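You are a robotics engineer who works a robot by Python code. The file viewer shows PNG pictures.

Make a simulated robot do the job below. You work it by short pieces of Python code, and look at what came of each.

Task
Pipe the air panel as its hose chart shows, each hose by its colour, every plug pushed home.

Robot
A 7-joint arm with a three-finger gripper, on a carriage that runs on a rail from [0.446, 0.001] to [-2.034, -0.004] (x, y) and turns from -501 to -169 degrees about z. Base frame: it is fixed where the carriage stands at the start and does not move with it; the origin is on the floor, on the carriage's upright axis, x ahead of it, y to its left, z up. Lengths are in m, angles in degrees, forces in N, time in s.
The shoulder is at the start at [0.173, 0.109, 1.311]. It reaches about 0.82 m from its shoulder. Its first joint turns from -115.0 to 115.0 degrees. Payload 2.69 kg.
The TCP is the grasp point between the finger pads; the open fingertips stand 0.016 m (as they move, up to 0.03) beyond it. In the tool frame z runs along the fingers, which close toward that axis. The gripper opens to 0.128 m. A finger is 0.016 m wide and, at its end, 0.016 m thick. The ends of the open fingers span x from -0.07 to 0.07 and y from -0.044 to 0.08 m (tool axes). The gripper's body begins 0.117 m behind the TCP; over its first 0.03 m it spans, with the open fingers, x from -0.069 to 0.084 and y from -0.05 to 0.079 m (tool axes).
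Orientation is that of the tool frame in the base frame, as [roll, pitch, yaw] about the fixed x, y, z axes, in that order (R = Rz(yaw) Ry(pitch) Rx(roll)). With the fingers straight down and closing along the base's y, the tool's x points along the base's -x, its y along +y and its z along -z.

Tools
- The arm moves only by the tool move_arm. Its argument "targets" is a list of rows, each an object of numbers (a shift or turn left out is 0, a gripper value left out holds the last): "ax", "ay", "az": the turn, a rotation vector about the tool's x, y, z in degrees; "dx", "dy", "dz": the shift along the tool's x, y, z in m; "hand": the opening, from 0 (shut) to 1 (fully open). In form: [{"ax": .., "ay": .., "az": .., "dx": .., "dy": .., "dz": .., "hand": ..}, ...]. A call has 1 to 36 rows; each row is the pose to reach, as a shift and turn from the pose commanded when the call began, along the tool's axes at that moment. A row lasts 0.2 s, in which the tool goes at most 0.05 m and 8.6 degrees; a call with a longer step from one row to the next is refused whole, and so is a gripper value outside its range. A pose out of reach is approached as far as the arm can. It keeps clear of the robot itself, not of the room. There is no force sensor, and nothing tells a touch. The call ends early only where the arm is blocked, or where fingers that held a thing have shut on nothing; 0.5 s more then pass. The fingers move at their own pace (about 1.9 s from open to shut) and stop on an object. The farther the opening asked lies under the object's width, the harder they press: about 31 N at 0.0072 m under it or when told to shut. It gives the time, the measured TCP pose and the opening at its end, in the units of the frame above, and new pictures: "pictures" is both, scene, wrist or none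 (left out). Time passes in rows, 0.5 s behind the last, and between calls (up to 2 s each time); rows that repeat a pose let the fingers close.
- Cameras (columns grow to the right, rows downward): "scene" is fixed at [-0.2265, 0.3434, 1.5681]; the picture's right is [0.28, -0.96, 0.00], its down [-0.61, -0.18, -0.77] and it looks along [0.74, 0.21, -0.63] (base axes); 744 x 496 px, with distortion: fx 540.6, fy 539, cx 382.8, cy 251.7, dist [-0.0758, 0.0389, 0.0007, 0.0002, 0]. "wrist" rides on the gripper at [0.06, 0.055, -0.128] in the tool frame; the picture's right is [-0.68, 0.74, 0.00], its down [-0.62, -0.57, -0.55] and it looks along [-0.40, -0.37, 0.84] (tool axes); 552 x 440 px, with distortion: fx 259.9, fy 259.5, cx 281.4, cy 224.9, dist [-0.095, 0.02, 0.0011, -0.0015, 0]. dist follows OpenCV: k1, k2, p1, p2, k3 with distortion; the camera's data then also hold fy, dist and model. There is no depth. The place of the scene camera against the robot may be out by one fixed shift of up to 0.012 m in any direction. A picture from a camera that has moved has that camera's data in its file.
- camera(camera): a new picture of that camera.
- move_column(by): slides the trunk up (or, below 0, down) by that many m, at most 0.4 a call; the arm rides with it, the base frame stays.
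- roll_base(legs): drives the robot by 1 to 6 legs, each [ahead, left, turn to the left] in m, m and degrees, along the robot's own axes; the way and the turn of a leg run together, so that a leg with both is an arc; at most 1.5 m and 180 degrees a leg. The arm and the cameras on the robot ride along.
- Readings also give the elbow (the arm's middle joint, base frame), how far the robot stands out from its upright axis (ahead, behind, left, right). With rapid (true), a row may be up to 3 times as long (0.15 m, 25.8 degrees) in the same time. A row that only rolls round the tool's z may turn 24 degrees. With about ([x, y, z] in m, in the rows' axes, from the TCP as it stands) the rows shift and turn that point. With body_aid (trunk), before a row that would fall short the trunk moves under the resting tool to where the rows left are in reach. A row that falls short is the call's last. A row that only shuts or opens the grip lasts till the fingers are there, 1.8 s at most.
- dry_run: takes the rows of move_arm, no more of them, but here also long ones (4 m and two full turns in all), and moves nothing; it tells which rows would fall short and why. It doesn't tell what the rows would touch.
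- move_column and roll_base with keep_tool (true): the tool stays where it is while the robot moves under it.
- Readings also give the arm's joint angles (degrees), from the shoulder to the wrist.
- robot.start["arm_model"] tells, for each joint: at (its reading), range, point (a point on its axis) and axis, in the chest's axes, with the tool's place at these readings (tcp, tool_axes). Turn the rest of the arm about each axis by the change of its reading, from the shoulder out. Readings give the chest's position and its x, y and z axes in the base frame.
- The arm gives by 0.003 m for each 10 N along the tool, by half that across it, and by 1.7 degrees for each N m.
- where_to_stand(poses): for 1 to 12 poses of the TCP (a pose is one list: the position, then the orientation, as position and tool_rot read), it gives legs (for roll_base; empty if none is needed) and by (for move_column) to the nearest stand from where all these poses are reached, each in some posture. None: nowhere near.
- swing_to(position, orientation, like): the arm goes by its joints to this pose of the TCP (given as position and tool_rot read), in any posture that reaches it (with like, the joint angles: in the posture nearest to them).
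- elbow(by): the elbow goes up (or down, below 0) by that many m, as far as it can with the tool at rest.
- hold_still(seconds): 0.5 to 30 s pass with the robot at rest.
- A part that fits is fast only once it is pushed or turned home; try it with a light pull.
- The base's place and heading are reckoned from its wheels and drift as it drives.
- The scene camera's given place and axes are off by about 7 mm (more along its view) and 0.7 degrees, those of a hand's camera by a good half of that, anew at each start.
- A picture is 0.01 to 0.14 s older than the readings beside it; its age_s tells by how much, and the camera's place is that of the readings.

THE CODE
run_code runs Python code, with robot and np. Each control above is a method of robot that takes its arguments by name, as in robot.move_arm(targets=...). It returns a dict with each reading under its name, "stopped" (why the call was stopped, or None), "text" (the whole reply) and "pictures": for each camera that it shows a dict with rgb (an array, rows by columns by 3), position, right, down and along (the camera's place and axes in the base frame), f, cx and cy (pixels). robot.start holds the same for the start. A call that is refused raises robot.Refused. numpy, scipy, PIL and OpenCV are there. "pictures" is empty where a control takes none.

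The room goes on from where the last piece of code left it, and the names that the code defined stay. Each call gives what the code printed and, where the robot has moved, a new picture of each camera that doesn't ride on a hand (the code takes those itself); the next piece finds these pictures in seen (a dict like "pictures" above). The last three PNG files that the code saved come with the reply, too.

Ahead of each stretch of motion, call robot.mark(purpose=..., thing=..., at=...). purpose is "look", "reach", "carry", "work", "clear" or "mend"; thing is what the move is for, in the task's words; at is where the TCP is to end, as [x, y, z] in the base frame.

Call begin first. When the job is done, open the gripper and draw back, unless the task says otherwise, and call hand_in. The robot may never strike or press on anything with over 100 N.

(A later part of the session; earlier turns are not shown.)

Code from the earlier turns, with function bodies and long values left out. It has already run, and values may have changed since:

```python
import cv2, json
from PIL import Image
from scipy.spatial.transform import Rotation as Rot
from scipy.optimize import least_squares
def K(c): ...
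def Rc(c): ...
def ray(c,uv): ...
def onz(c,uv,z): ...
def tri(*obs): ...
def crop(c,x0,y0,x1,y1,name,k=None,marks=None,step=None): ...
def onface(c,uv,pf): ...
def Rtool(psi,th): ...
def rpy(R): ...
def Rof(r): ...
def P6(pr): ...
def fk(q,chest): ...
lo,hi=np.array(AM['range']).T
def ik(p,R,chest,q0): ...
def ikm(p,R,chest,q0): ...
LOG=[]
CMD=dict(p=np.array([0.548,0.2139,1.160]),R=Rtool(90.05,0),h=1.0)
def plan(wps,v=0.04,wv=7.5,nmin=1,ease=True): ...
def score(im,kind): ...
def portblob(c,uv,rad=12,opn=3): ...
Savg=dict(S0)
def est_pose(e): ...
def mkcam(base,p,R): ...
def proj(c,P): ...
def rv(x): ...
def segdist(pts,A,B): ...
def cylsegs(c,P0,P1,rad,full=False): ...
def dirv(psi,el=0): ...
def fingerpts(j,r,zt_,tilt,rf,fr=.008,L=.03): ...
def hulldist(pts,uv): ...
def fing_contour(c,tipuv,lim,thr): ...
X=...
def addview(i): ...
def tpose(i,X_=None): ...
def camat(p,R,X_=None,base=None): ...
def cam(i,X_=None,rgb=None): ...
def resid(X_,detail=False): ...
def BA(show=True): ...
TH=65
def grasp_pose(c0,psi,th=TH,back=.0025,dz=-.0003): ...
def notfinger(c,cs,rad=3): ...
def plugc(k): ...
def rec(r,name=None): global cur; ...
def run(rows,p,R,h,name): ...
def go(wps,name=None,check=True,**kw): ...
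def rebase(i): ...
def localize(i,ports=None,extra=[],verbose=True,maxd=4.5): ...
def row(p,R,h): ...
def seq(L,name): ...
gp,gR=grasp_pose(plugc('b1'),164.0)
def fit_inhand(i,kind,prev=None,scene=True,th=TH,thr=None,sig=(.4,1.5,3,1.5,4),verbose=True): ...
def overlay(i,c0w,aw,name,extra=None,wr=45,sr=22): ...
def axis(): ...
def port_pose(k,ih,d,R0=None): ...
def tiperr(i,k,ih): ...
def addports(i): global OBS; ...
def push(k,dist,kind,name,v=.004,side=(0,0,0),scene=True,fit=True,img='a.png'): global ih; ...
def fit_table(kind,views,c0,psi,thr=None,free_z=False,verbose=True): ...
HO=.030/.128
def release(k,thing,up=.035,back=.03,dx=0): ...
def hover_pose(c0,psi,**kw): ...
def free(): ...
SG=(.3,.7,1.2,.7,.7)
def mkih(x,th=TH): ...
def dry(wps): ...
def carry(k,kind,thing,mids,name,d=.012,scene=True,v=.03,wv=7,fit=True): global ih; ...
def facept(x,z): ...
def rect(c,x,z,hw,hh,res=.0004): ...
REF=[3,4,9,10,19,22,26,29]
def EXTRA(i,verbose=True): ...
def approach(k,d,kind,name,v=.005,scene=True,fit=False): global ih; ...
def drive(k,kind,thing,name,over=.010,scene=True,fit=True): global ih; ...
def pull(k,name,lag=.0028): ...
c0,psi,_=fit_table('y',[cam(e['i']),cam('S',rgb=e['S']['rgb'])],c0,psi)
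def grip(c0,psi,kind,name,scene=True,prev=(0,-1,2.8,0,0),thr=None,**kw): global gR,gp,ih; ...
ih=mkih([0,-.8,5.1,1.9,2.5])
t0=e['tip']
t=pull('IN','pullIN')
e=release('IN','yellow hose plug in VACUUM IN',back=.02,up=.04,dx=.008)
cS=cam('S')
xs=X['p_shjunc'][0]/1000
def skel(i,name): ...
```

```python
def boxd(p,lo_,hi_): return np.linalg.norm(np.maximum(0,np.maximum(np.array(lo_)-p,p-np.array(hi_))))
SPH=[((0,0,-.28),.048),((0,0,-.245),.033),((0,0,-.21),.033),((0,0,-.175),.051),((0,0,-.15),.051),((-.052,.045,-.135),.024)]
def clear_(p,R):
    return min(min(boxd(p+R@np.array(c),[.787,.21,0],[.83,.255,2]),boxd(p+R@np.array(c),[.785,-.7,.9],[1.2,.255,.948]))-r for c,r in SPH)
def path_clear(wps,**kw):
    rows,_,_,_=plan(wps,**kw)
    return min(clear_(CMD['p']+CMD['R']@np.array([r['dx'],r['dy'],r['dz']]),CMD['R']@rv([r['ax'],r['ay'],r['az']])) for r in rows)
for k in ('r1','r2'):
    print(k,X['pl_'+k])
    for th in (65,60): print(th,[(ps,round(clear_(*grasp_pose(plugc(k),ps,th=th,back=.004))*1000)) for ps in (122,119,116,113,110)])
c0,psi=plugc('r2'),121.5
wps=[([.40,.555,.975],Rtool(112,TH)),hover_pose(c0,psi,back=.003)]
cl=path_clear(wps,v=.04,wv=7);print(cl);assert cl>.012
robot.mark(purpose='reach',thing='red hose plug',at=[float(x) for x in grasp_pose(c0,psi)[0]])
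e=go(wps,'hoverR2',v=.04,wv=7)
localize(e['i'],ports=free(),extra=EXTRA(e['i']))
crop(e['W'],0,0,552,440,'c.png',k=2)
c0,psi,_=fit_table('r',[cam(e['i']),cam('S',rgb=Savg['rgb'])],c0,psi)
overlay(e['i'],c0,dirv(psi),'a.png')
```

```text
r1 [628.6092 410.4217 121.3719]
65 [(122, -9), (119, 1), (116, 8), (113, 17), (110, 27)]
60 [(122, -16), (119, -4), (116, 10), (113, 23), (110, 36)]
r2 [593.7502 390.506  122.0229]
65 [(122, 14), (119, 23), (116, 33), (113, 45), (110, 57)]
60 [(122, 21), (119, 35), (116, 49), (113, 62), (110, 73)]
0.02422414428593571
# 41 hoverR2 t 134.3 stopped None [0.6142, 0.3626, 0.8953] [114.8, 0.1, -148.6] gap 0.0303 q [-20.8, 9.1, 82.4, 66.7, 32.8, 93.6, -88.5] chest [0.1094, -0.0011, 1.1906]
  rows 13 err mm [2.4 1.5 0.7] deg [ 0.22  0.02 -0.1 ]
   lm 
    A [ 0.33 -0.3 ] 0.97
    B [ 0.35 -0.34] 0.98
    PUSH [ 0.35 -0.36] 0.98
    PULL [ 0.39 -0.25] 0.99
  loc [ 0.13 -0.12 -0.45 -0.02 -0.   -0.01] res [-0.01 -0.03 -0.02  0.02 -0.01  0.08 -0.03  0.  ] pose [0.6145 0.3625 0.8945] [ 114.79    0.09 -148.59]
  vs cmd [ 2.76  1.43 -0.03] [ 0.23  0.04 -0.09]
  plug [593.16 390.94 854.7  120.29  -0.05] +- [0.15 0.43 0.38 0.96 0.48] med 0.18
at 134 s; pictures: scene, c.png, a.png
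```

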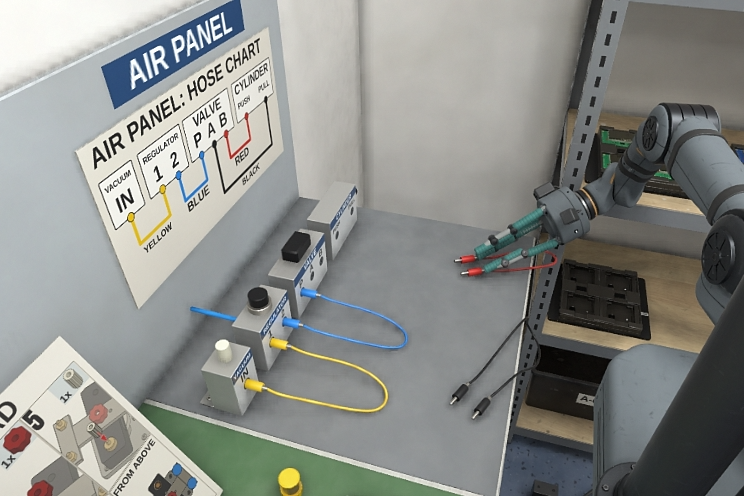

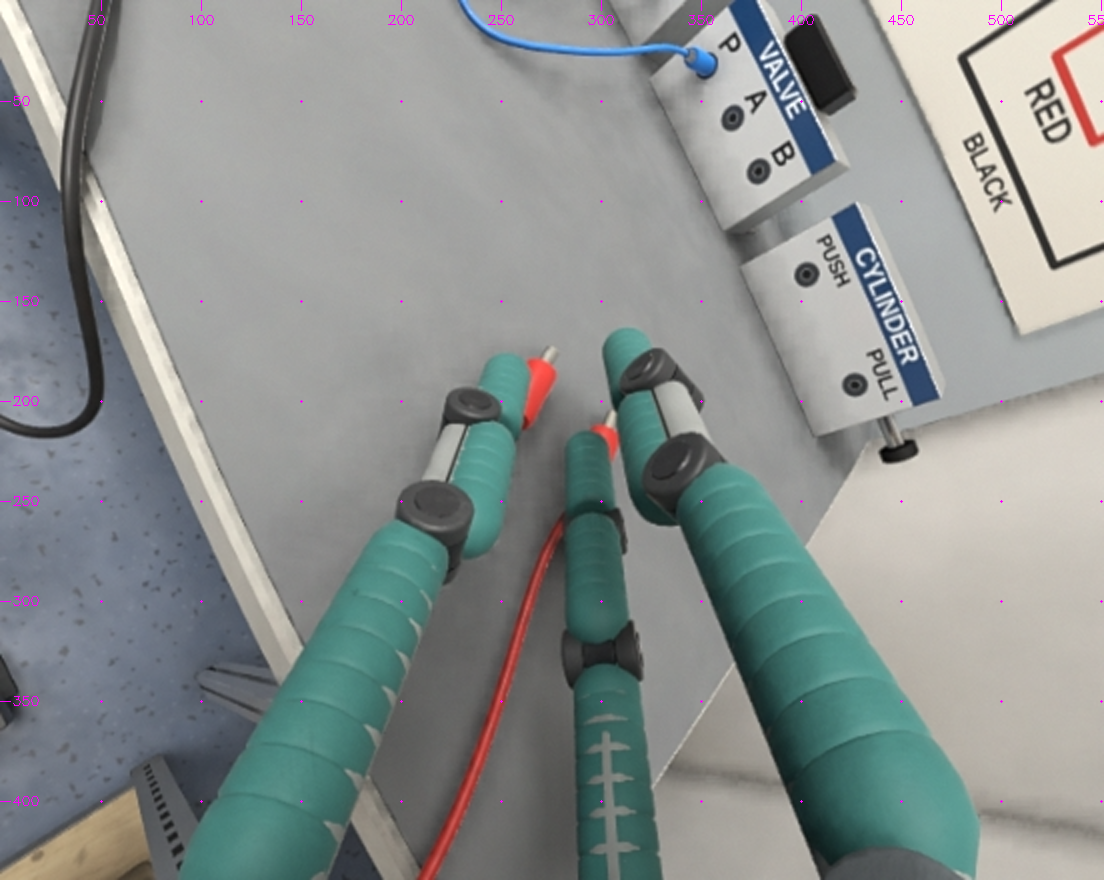

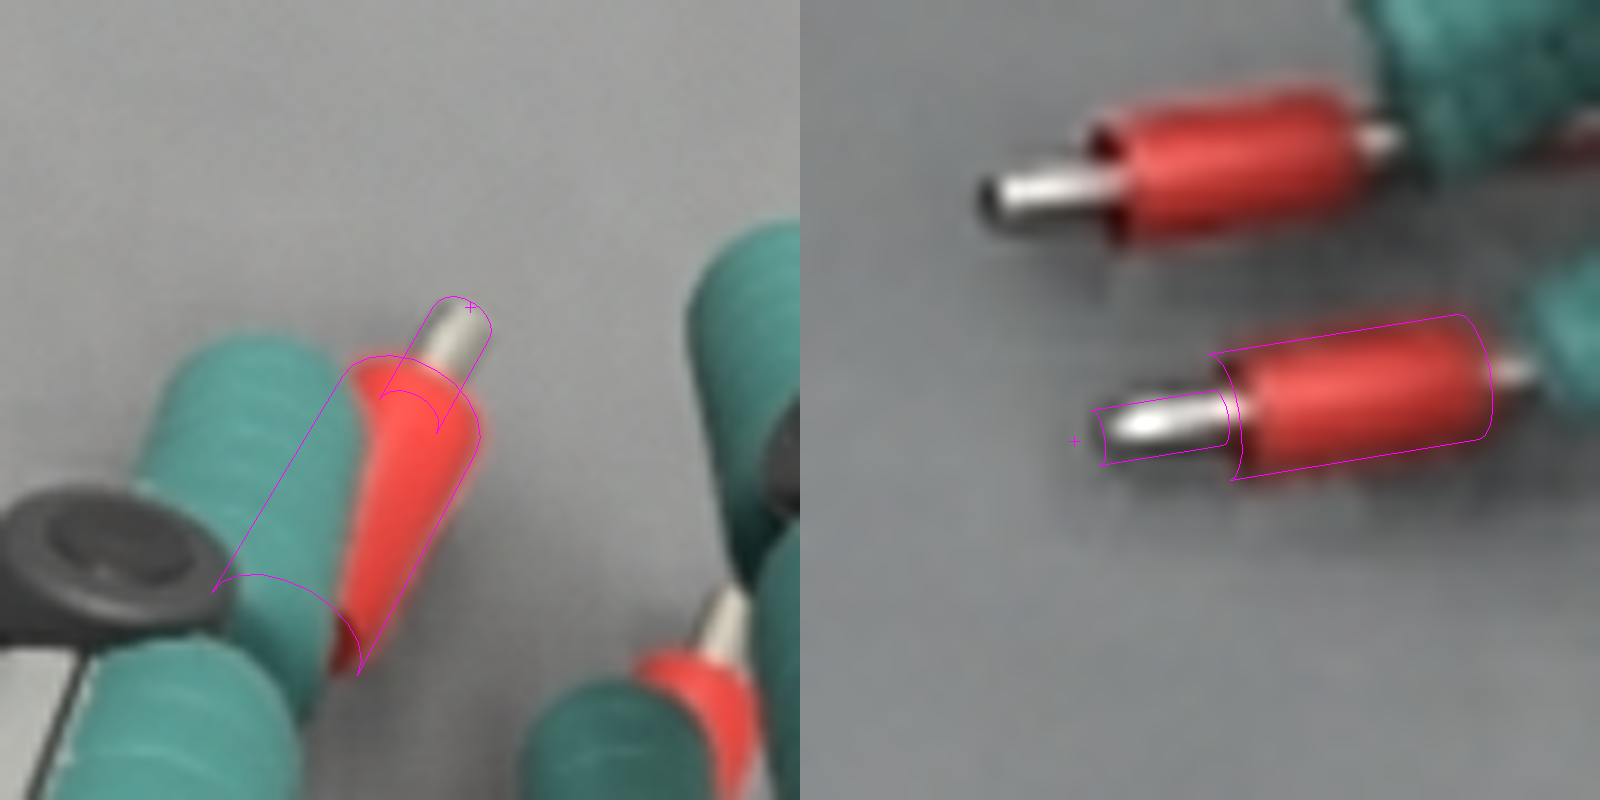

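```python
e=grip(c0,117.5,'r','gripR2',back=.003,prev=(0,-1,3,2,0))
e=carry('B','r','red hose plug to VALVE B',[([.567,.455,.890],112),([.503,.585,.898],96)],'preB')
```

```text
# 42 gripR2 t 140.4 stopped None [0.6037, 0.368, 0.8771] [115.0, 0.0, -152.3] gap 0.0164 q [-22.9, 11.8, 82.2, 74.1, 39.4, 87.4, -91.8] chest [0.1093, -0.0012, 1.1906]
  rows 5 err mm [-1.7  0.6  1.7] deg [ 0.  -0.   0.2]
    A [0.69 0.01] 0.97
    B [ 0.67 -0.03] 0.98
    PUSH [ 0.53 -0.14] 0.98
    PULL [ 0.49 -0.12] 0.99
  loc [-0.16 -0.54 -0.35 -0.02 -0.03  0.02] res [ 0.14 -0.05  0.2  -0.09 -0.16 -0.03 -0.16  0.01 -0.07  0.12 -0.09  0.09] pose [0.6037 0.3675 0.8768] [ 115.07   -0.01 -152.24]
  vs cmd [-1.74  0.04  1.43] [-0.06 -0.02  0.26]
  in hand (left,up,ahead,yaw,pitch) [ 0.02 -0.95  2.69  2.77 -0.21 -0.08 -0.07] +- [0.19 0.35 0.39 0.66 0.46 0.2  0.15] med 0.39 world c [0.5915 0.3906 0.8553] dir [-0.508   0.8614 -0.0049]
# 43 preB t 143.9 stopped None [0.4893, 0.6007, 0.9166] [115.0, 0.3, 177.5] gap 0.0164 q [-62.5, 21.4, 67.5, 112.5, 112.2, 76.7, -111.9] chest [0.1095, -0.0013, 1.1906]
  rows 11 err mm [-4.1 -1.7  1.1] deg [-0.23 -0.3   0.16]
   lm 0.432/10:0.6,0.8 0.465/10:0.6,0.9 0.600/10:0.6,1.2 0.625/10:0.7,1.1 0.650/10:0.6,1.2 0.404/10:0.7,0.9 0.449/10:0.6,0.9 0.495/10:0.6,1.0 0.580/4:0.4,1.1 0.670/10:0.7,1.3
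    A [ 1.49 -0.05] 1.01
    PUSH [ 1.29 -0.13] 1.0
    PULL [1.4  0.01] 0.94
  loc [-0.65 -0.07 -0.92 -0.02  0.08 -0.  ] res [ 0.09 -0.07  0.06 -0.01 -0.08  0.   -0.01 -0.08 -0.08 -0.04 -0.   -0.03 -0.01 -0.01 -0.   -0.    0.08  0.1  -0.12 -0.06 -0.09  0.02  0.06  0.17
 -0.11  0.06] pose [0.4895 0.5997 0.9163] [114.93   0.22 177.58]
  vs cmd [-3.95 -2.62  0.84] [-0.16 -0.22  0.24]
  in hand (left,up,ahead,yaw,pitch) [ 0.01 -0.67  2.28  2.92  0.45 -0.08 -0.07] +- [0.21 0.39 0.43 0.54 0.56 0.19 0.15] med 0.35 world c [0.4906 0.6255 0.8951] dir [-0.0088  0.9999  0.0088]
  tip-port mm [ -4.19 -15.08   1.32] yaw 90.5 pitch 0.5
at 145 s; pictures: scene, b.png, a.png, c.png
```

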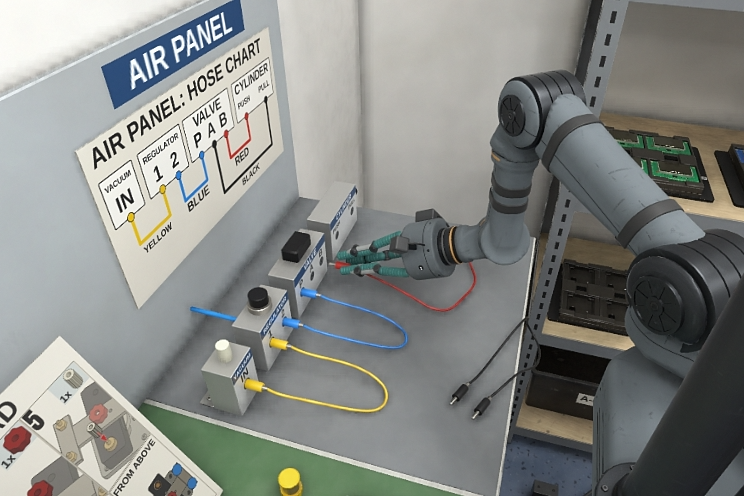

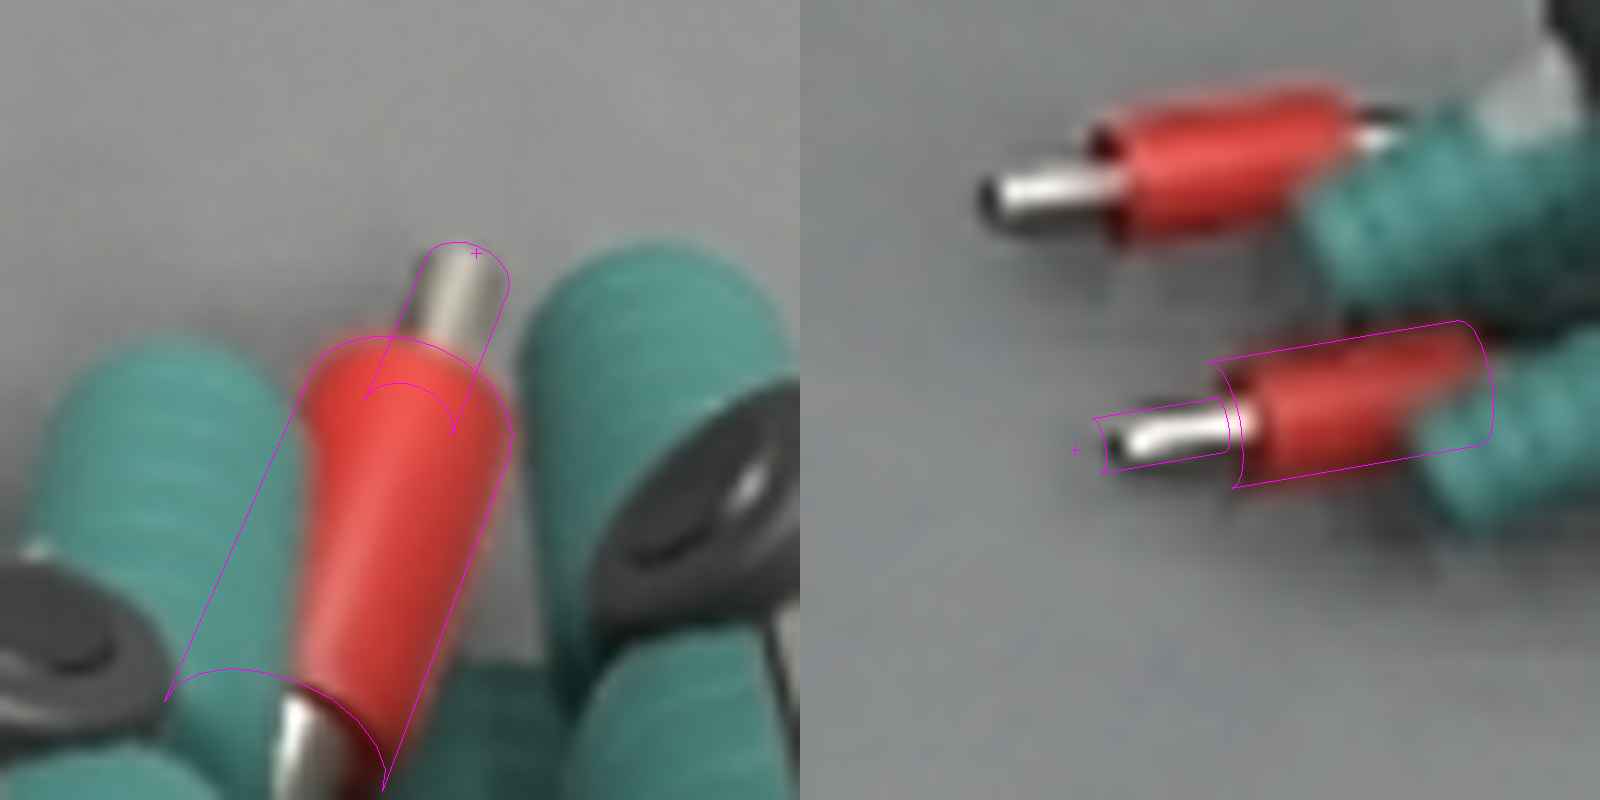

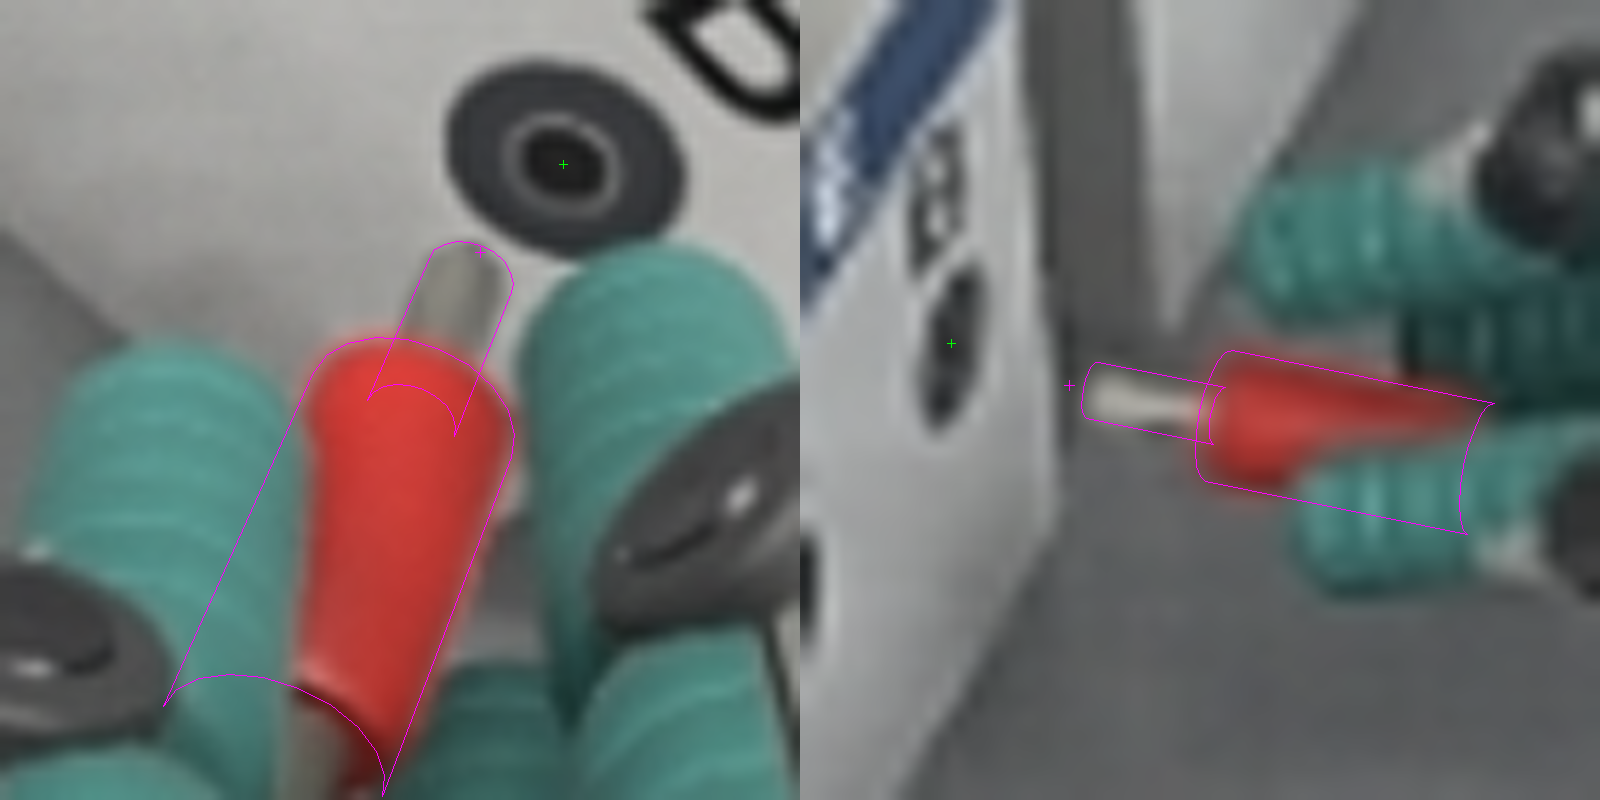

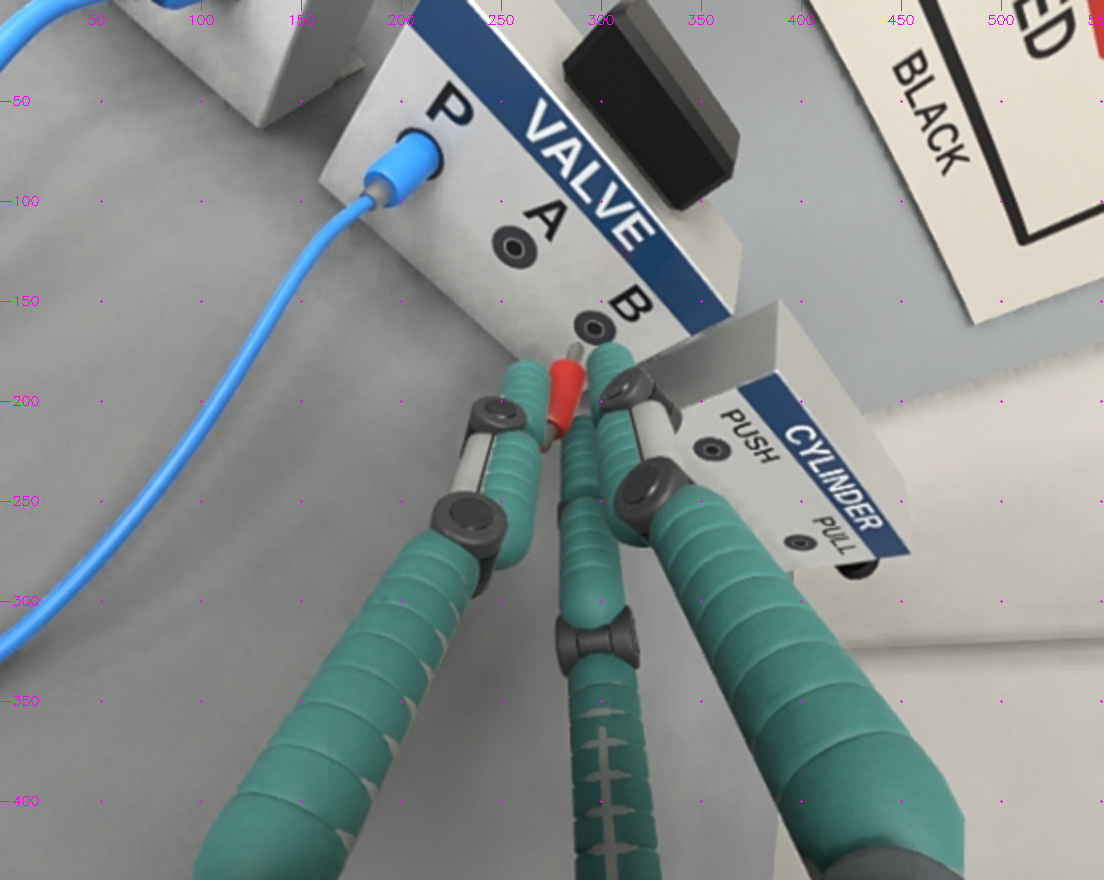

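```python
REF.append(43)
ih=mkih([0,-.8,2.4,3.8,-.2])
e=approach('B',.0015,'r','mouthB')
t=tiperr(e['i'],'B',ih);assert np.hypot(t[0],t[2])<.0018 and t[1]<0
e=drive('B','r','red hose plug into VALVE B','homeB')
```

```text
# 44 mouthB t 147.5 stopped None [0.4943, 0.6159, 0.915] [115.0, 0.1, 176.6] gap 0.0164 q [-63.2, 20.3, 68.2, 109.2, 114.8, 74.5, -109.0] chest [0.1093, -0.0011, 1.1906]
  rows 3 err mm [ 1.4  2.7 -0.3] deg [-0.21 -0.09  0.29]
   lm 0.432/43:0.4,0.1 0.465/43:0.4,0.1 0.600/43:0.2,0.1 0.625/43:0.0,0.1 0.650/43:-0.0,0.1 0.404/43:0.4,0.1 0.449/43:0.4,0.1 0.580/43:0.2,0.2 0.670/43:-0.1,0.2
    A [0.66 0.35] 1.01
    PUSH [0.38 0.02] 0.98
    PULL [ 0.17 -0.16] 0.94
  loc [-0.48 -0.24  0.02 -0.   -0.   -0.02] res [-0.02  0.03 -0.05 -0.04 -0.   -0.02  0.06 -0.    0.03  0.02  0.09  0.02  0.01 -0.03 -0.01 -0.02  0.03  0.01 -0.08 -0.05 -0.1   0.02 -0.    0.11] pose [0.4934 0.6151 0.9151] [114.94   0.1  176.56]
  vs cmd [ 0.5   1.91 -0.26] [-0.15 -0.1   0.26]
  tip-port mm [ 0.29  0.36 -0.4 ] yaw 90.36 pitch -0.15
  tip-port mm [ 0.29  0.36 -0.4 ] yaw 90.36 pitch -0.15
Traceback (most recent call last):
  File "code49", line 5, in <module>
    t=tiperr(e['i'],'B',ih);assert np.hypot(t[0],t[2])<.0018 and t[1]<0
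                                   ^^^^^^^^^^^^^^^^^^^^^^^^^^^^^^^^^^^^
AssertionError
at 148 s; pictures: scene, b.png
```

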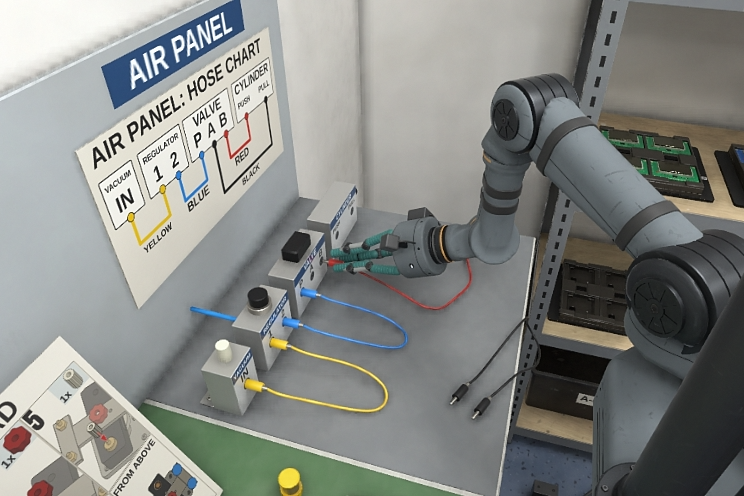

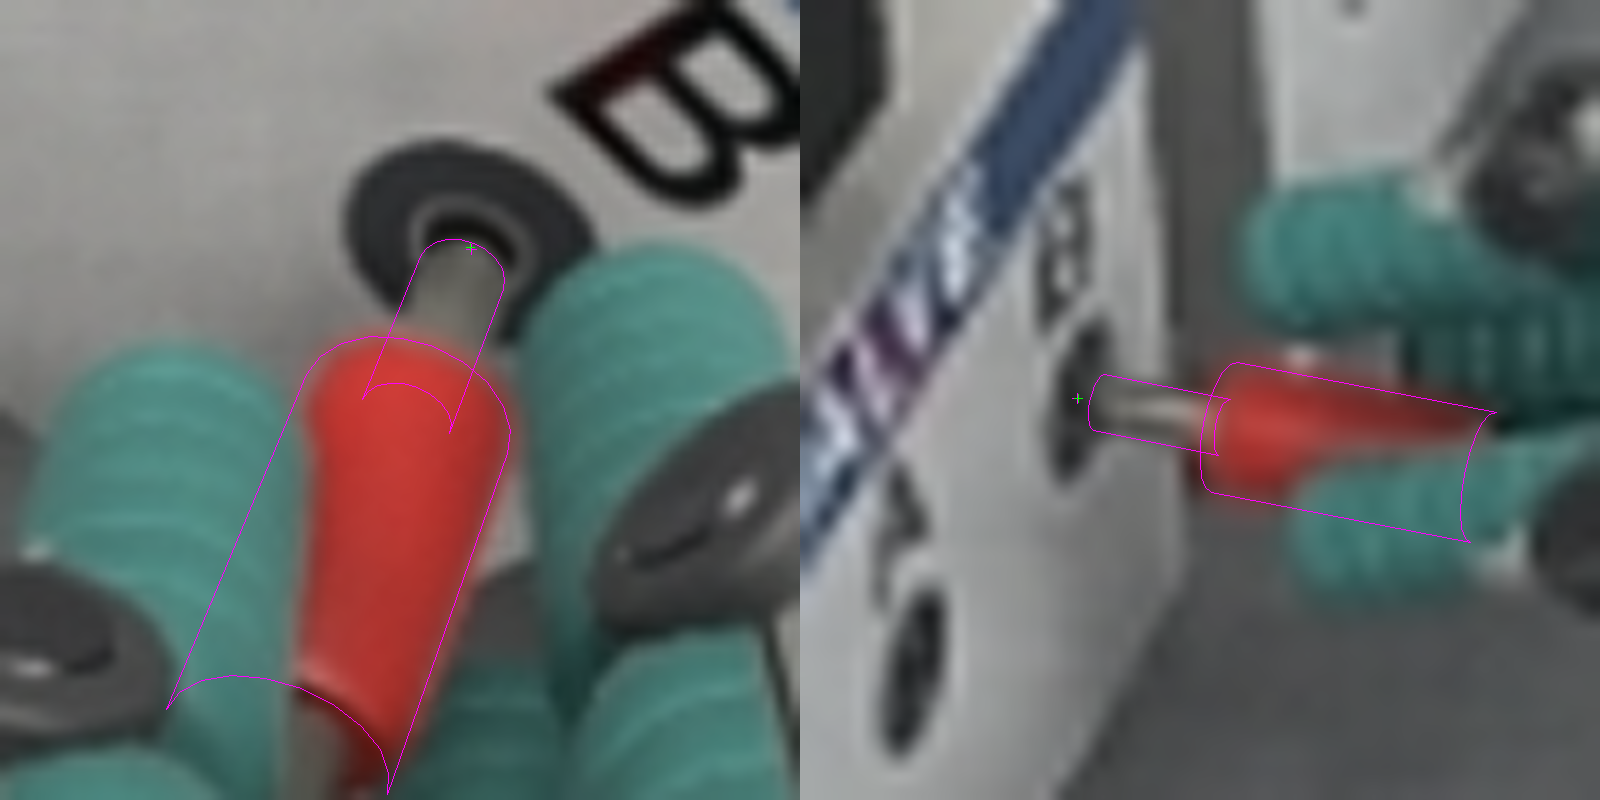

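```python
e=drive('B','r','red hose plug into VALVE B','homeB')
```

```text
tip-port mm [ 0.29  0.36 -0.4 ] yaw 90.36 pitch -0.15
# 45 homeB t 150.3 stopped None [0.4929, 0.6324, 0.9143] [115.4, -0.2, 176.2] gap 0.0164 q [-64.0, 18.9, 68.7, 105.5, 117.3, 70.8, -105.0] chest [0.1086, -0.0024, 1.1901]
  rows 8 err mm [ 0.  -9.5 -1. ] deg [-0.59  0.23 -0.11]
    A [-0.4  -0.35] 1.0
  loc [ 0.38 -0.06  0.06  0.    0.01 -0.02] res [-0.02  0.05 -0.01  0.01  0.03  0.01 -0.04  0.07  0.    0.    0.07 -0.03  0.03 -0.01  0.01 -0.02  0.01 -0.   -0.07 -0.03] pose [0.4928 0.6325 0.9148] [115.35  -0.19 176.2 ]
  vs cmd [-0.09 -9.38 -0.55] [-0.54  0.22 -0.11]
  in hand (left,up,ahead,yaw,pitch) [-0.05 -0.51  2.22  3.32  0.68 -0.03  0.07] +- [0.21 0.4  0.44 0.64 0.63 0.17 0.15] med 0.27 world c [0.4945 0.658  0.8935] dir [0.0084 0.9999 0.0058]
  tip-port mm [ 0.19 17.43 -0.32] yaw 89.52 pitch 0.33
at 151 s; pictures: scene, a.png
```

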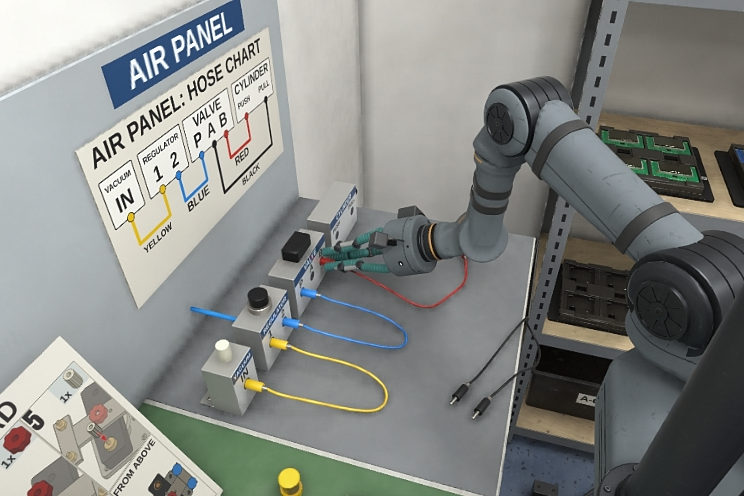

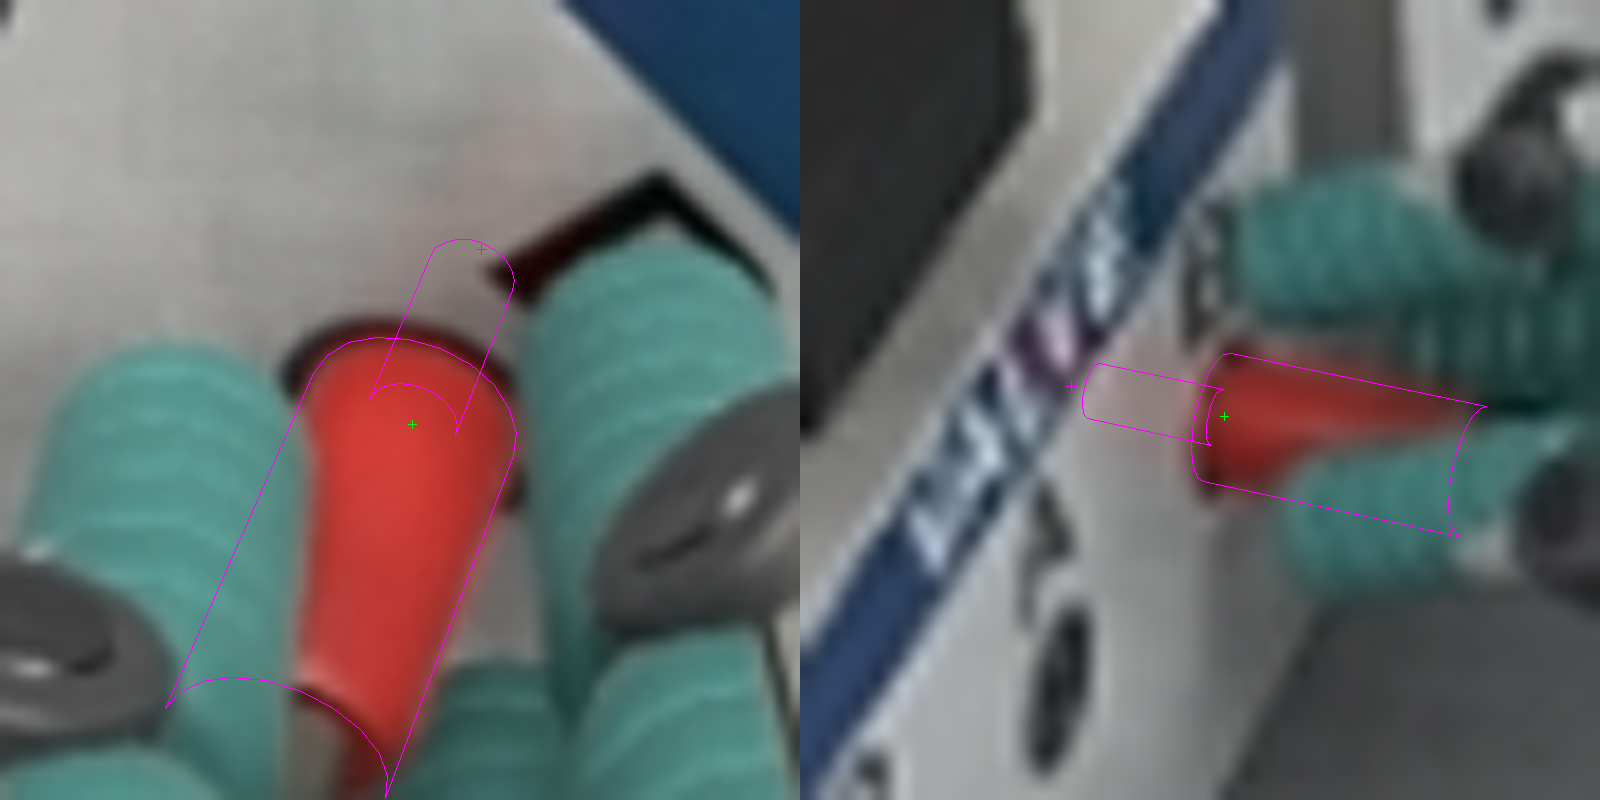

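```python
t0=e['tip']
t=pull('B','pullB');assert t[1]>t0[1]-.0006
e=release('B','red hose plug in VALVE B')
localize(e['i'],ports=free(),extra=EXTRA(e['i'],False))
overlay(e['i'],X['p_B']/1000-axis()*.0144,axis(),'b.png')
crop(e['W'],0,0,552,440,'c.png',k=2)
crop(e['S'],400,200,530,320,'a.png')
```

```text
# 46 pullB t 154.0 stopped None [0.4926, 0.6322, 0.9141] [114.7, 0.1, 176.0] gap 0.0164 q [-64.1, 19.4, 68.9, 106.5, 116.9, 73.0, -107.0] chest [0.1099, 0.0007, 1.1902]
  rows 3 err mm [-0.3  2.5 -1.2] deg [ 0.09 -0.11 -0.31]
    A [0.5  0.49] 1.0
  loc [-0.37  0.14 -0.05 -0.    0.01  0.02] res [-0.02  0.04  0.04  0.03  0.02  0.01  0.05  0.02 -0.03 -0.05 -0.01 -0.04  0.02  0.01  0.01 -0.   -0.04 -0.06 -0.08 -0.02] pose [0.4925 0.6323 0.9145] [114.55   0.07 176.06]
  vs cmd [-0.39  2.57 -0.83] [ 0.24 -0.09 -0.24]
  tip-port mm [ 0.15 17.47  0.18] yaw 89.38 pitch 1.12
# 47 relB t 156.3 stopped None [0.4922, 0.5998, 0.9498] [114.7, 0.1, 176.0] gap 0.0301 q [-63.0, 21.9, 61.2, 117.0, 113.3, 75.6, -109.8] chest [0.1099, 0.0004, 1.1909]
  rows 5 err mm [-0.7  0.1 -0.5] deg [ 0.09 -0.11 -0.31]
    A [-0.5  -0.14] 0.99
  loc [ 0.33 -0.18  0.48  0.    0.01 -0.01] res [-0.01  0.01  0.04  0.04 -0.03 -0.12  0.03 -0.    0.06  0.06 -0.04  0.04] pose [0.4925 0.5992 0.9499] [114.61   0.12 176.07]
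  vs cmd [-0.48 -0.45 -0.47] [ 0.18 -0.14 -0.24]
at 156 s; pictures: scene, b.png, c.png, a.png
```

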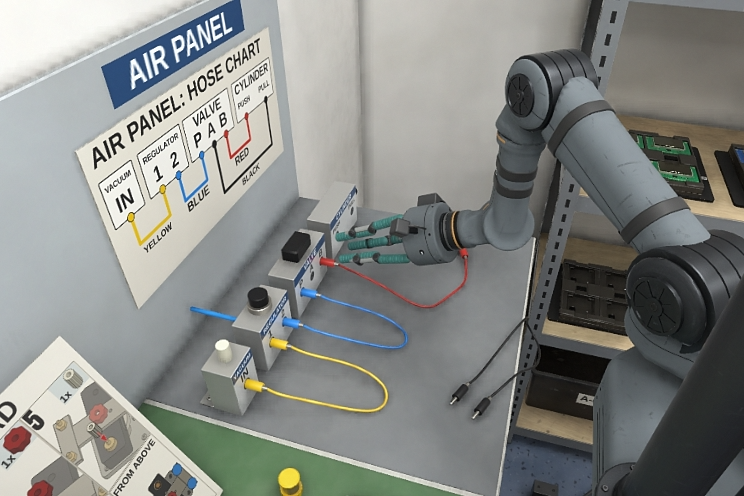

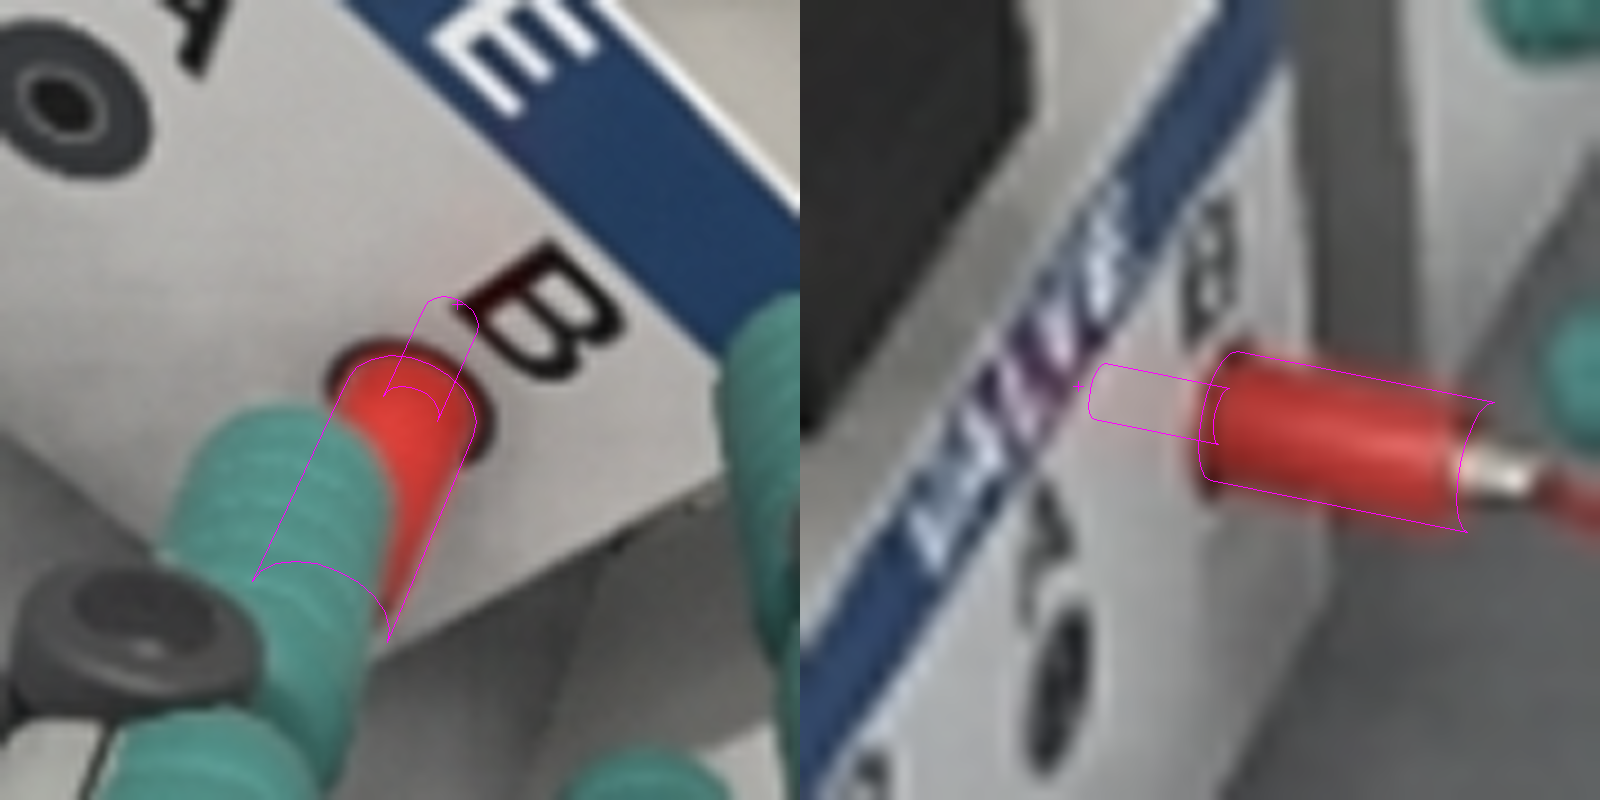

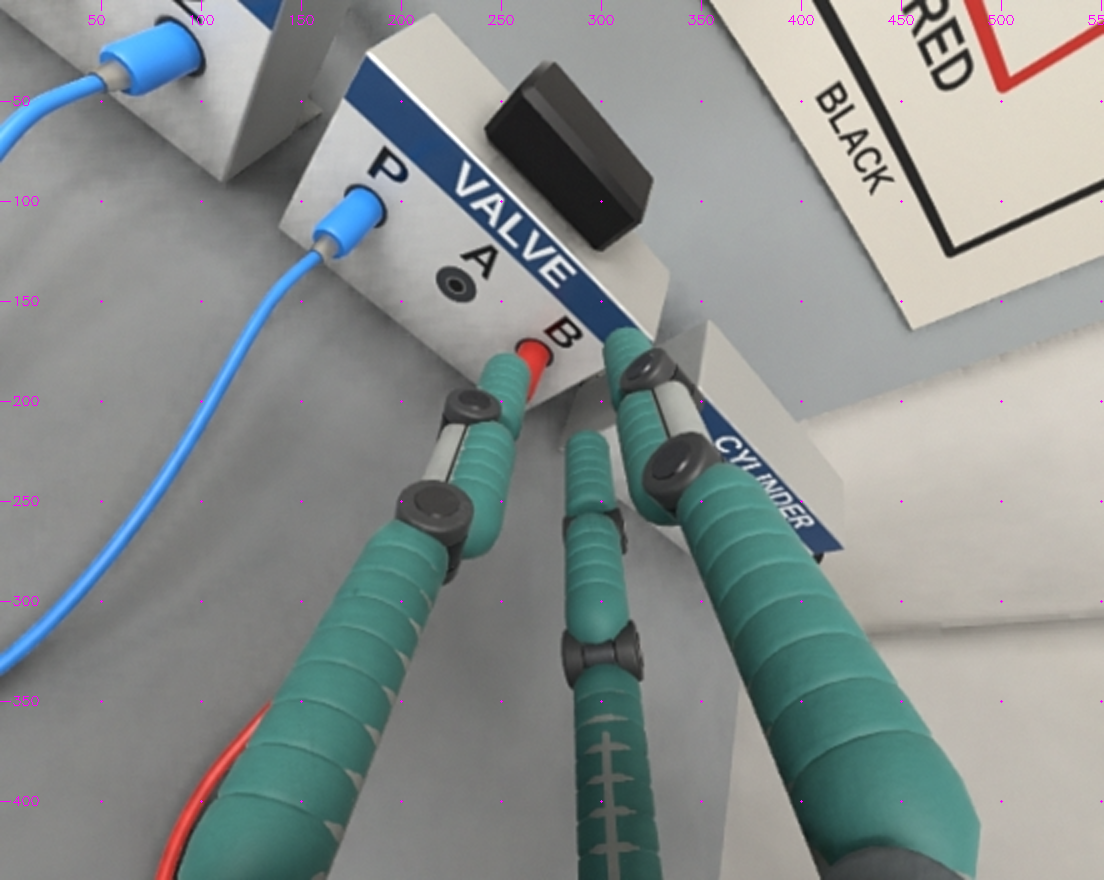

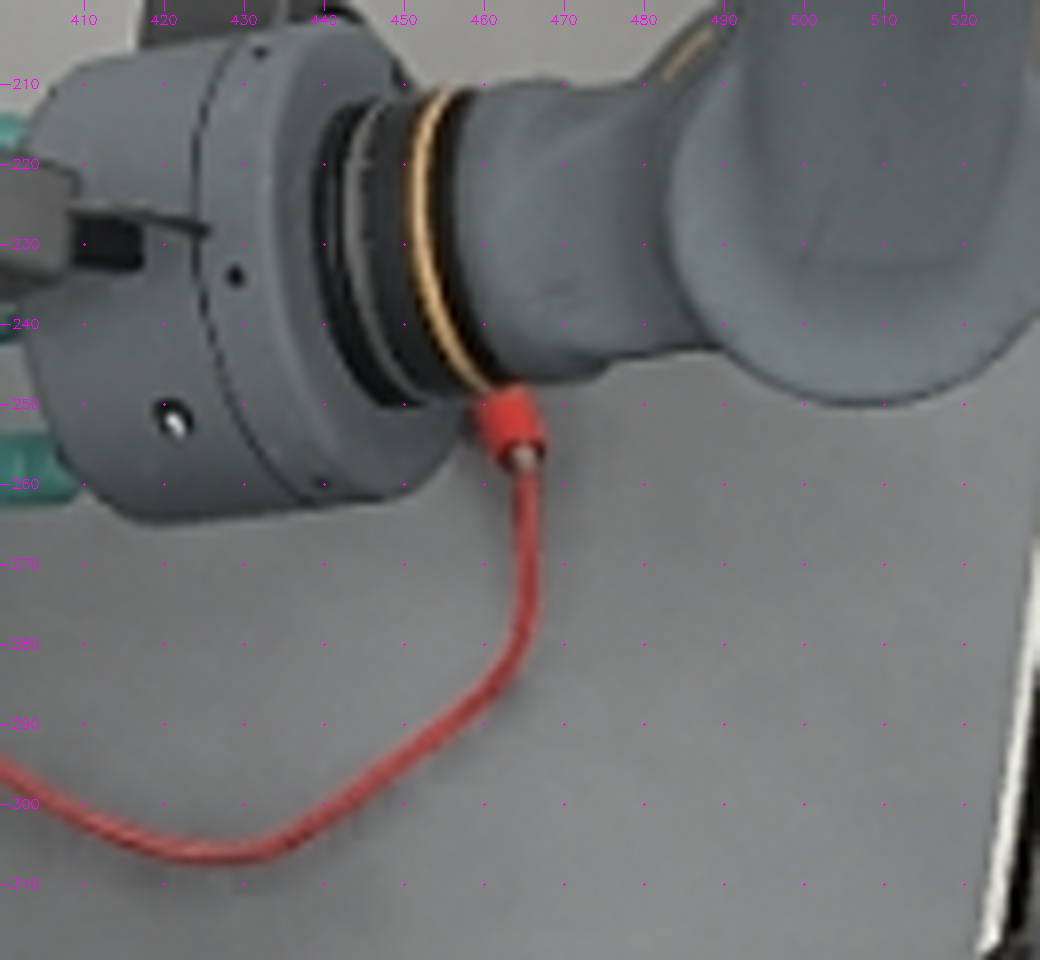

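```python
cS=cam('S',rgb=e['S']['rgb'])
for uv in [(462.6,248),(464.6,255.7),(465,258.5),(465.5,272)]: print(onz(cS,uv,.8543))
a=onz(cS,(462.6,248),.8543)-onz(cS,(465,258.5),.8543);psi=np.degrees(np.arctan2(a[1],a[0]));c0=onz(cS,(464.4,255.7),.8543)+dirv(psi)*.0144;print(psi,c0)
dry([(np.array([.56,.50,.955]),Rtool(55,TH)),hover_pose(c0,psi),grasp_pose(c0,psi)])
ch=LOG[-1]['chest']
for chx in (.11,.05,0.,-.05):
  for q0 in ([-60,10,70,120,150,70,-80.],[-60,10,70,120,-150,70,-80.],[-60,10,70,120,30,-70,80.]):
    q0=np.array(q0);q,er=ik(*grasp_pose(c0,psi),np.array([chx,0,ch[2]]),q0);print(chx,q.round(0),round(er,1))
```

```text
[0.6603 0.425  0.8543]
[0.6366 0.4165 0.8543]
[0.628  0.4141 0.8543]
[0.5872 0.4057 0.8543]
18.663655091377656 [0.6501 0.4215 0.8543]
would fall short: row 2, 3 (row 2: joint 5 at its end (1 is at the shoulder); short by 0.023 m and 7.0 degrees; another posture of the arm reaches the last pose; with body_aid the robot looks for a place from which the rows are in reach)
0.11 [ -90.   55.   77.  117.  164.   95. -114.] 17.1
0.11 [ -41.  -25.   76.  122. -164.   93. -104.] 0.0
0.11 [-75.  29.  76. 121.  54. -97. 127.] 0.0
0.05 [ -86.   56.   77.  107.  164.   83. -112.] 18.3
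0.05 [ -30.  -31.   76.  113. -164.   84. -109.] 0.0
0.05 [-65.  23.  76. 114.  48. -88. 120.] 0.0
0.0 [ -84.   58.   78.   97.  164.   71. -109.] 20.5
0.0 [ -24.  -32.   76.  103. -164.   76. -112.] 0.0
0.0 [-58.  19.  76. 106.  43. -79. 113.] 0.0
-0.05 [ -85.   63.   81.   81.  164.   56. -103.] 22.8
-0.05 [ -21.  -30.   78.   93. -164.   68. -114.] 0.0
-0.05 [-52.  16.  77.  97.  38. -69. 107.] 0.0
at 156 s; pictures: scene
```

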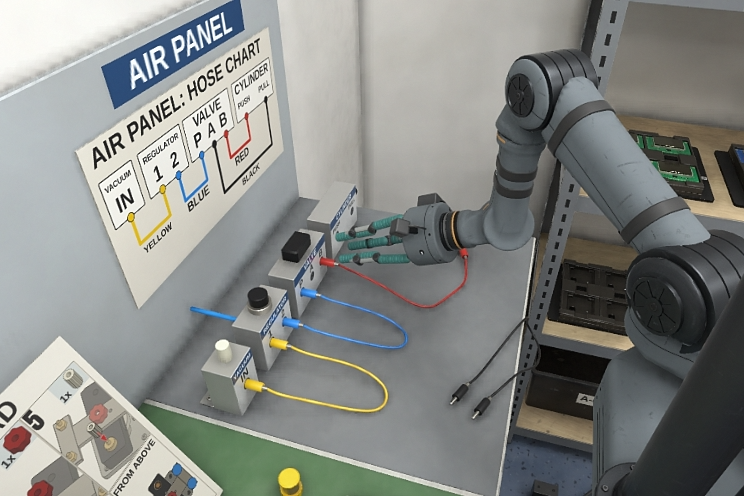

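```python
hi2=hi.copy();hi2[4]=220
def minq5(p,R,chest):
    q0=np.array([-85,50,77,115,165,90,-114.])
    def f(q):
        a,b,_=fk(q,chest)
        return np.r_[(a-p)*1000,Rot.from_matrix(b@R.T).as_rotvec()*300,(q[4]-100)*.01]
    r=least_squares(f,q0,bounds=(lo,hi2),max_nfev=60);return r.x,np.linalg.norm(r.fun[:6])
for chx in (.11,.0,-.1):
    for chz in (1.05,1.12,1.19,1.28,1.36):
        q,er=minq5(*grasp_pose(c0,psi),np.array([chx,0,chz]));print(chx,chz,q.round(0),round(er,1))
for ps,th in ((24,65),(28,65),(32,65),(19,70),(19,58)):
    q,er=minq5(*grasp_pose(c0,ps,th=th),ch);print(ps,th,q.round(0),round(er,1))
```

```text
0.11 1.05 [ -96.   59.   47.  128.  180.   70. -111.] 0.0
0.11 1.12 [ -94.   56.   61.  123.  175.   82. -112.] 0.0
0.11 1.19 [ -93.   55.   75.  114.  173.   88. -112.] 0.0
0.11 1.28 [ -92.   54.   93.   96.  173.   88. -112.] 0.0
0.11 1.36 [ -89.   49.  110.   74.  177.   82. -112.] 0.0
0.0 1.05 [ -88.   59.   52.  107.  179.   52. -109.] 0.0
0.0 1.12 [ -85.   56.   64.  103.  175.   62. -110.] 0.0
0.0 1.19 [ -83.   53.   77.   95.  174.   68. -110.] 0.0
0.0 1.28 [ -81.   51.   95.   77.  174.   67. -110.] 0.0
0.0 1.36 [ -76.   44.  114.   52.  179.   60. -110.] 0.0
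-0.1 1.05 [ -79.   55.   61.   83.  182.   34. -105.] 0.0
-0.1 1.12 [ -79.   55.   72.   77.  179.   40. -105.] 0.0
-0.1 1.19 [ -75.   50.   84.   69.  178.   45. -106.] 0.0
-0.1 1.28 [ -67.   40.  102.   51.  181.   45. -108.] 0.0
-0.1 1.36 [ -38.    0.  127.   16.  206.   36. -122.] 4.7
24 65 [ -89.   55.   76.  117.  161.   93. -116.] 0.0
28 65 [ -86.   55.   76.  119.  153.   96. -118.] 0.0
32 65 [ -83.   55.   76.  121.  146.   99. -122.] 0.0
19 70 [ -93.   55.   81.  112.  168.   98. -116.] 0.0
19 58 [ -91.   54.   69.  115.  177.   73. -109.] 0.0
at 156 s; pictures: none, as the robot has not moved
```

```python
robot.mark(purpose='reach',thing='second red hose plug',at=[float(x) for x in grasp_pose(c0,psi)[0]])
hp,hR=hover_pose(c0,31,back=.003)
e=go([(np.array([.555,.50,.955]),Rtool(58,TH)),(hp+[0,0,.003],hR)],'hoverR1',v=.035,wv=7)
localize(e['i'],ports=free(),extra=EXTRA(e['i']))
crop(e['W'],0,0,552,440,'c.png',k=2)
c1,psi1,_=fit_table('r',[cam(e['i'])],c0,psi)
overlay(e['i'],c1,dirv(psi1),'a.png',wr=35)
```

```text
# 48 hoverR1 t 158.7 stopped None [0.6188, 0.4015, 0.896] [114.9, -0.2, 120.8] gap 0.0301 q [-72.1, 39.0, 73.0, 131.5, 147.1, 109.0, -123.9] chest [0.1097, 0.0003, 1.1909]
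  rows 9 err mm [-1.8 -2.2 -1.6] deg [ 0.22  0.02 -0.2 ]
   lm 
  loc [0. 0. 0. 0. 0. 0.] res [] pose [0.619  0.4007 0.8965] [114.83  -0.23 120.89]
  vs cmd [-1.59 -3.06 -1.1 ] [ 0.28 -0.03 -0.11]
  plug [646.44 421.02 854.28  21.16  -0.03] +- [0.43 0.22 0.3  1.45 0.5 ] med 0.25
at 159 s; pictures: scene, c.png, a.png
```

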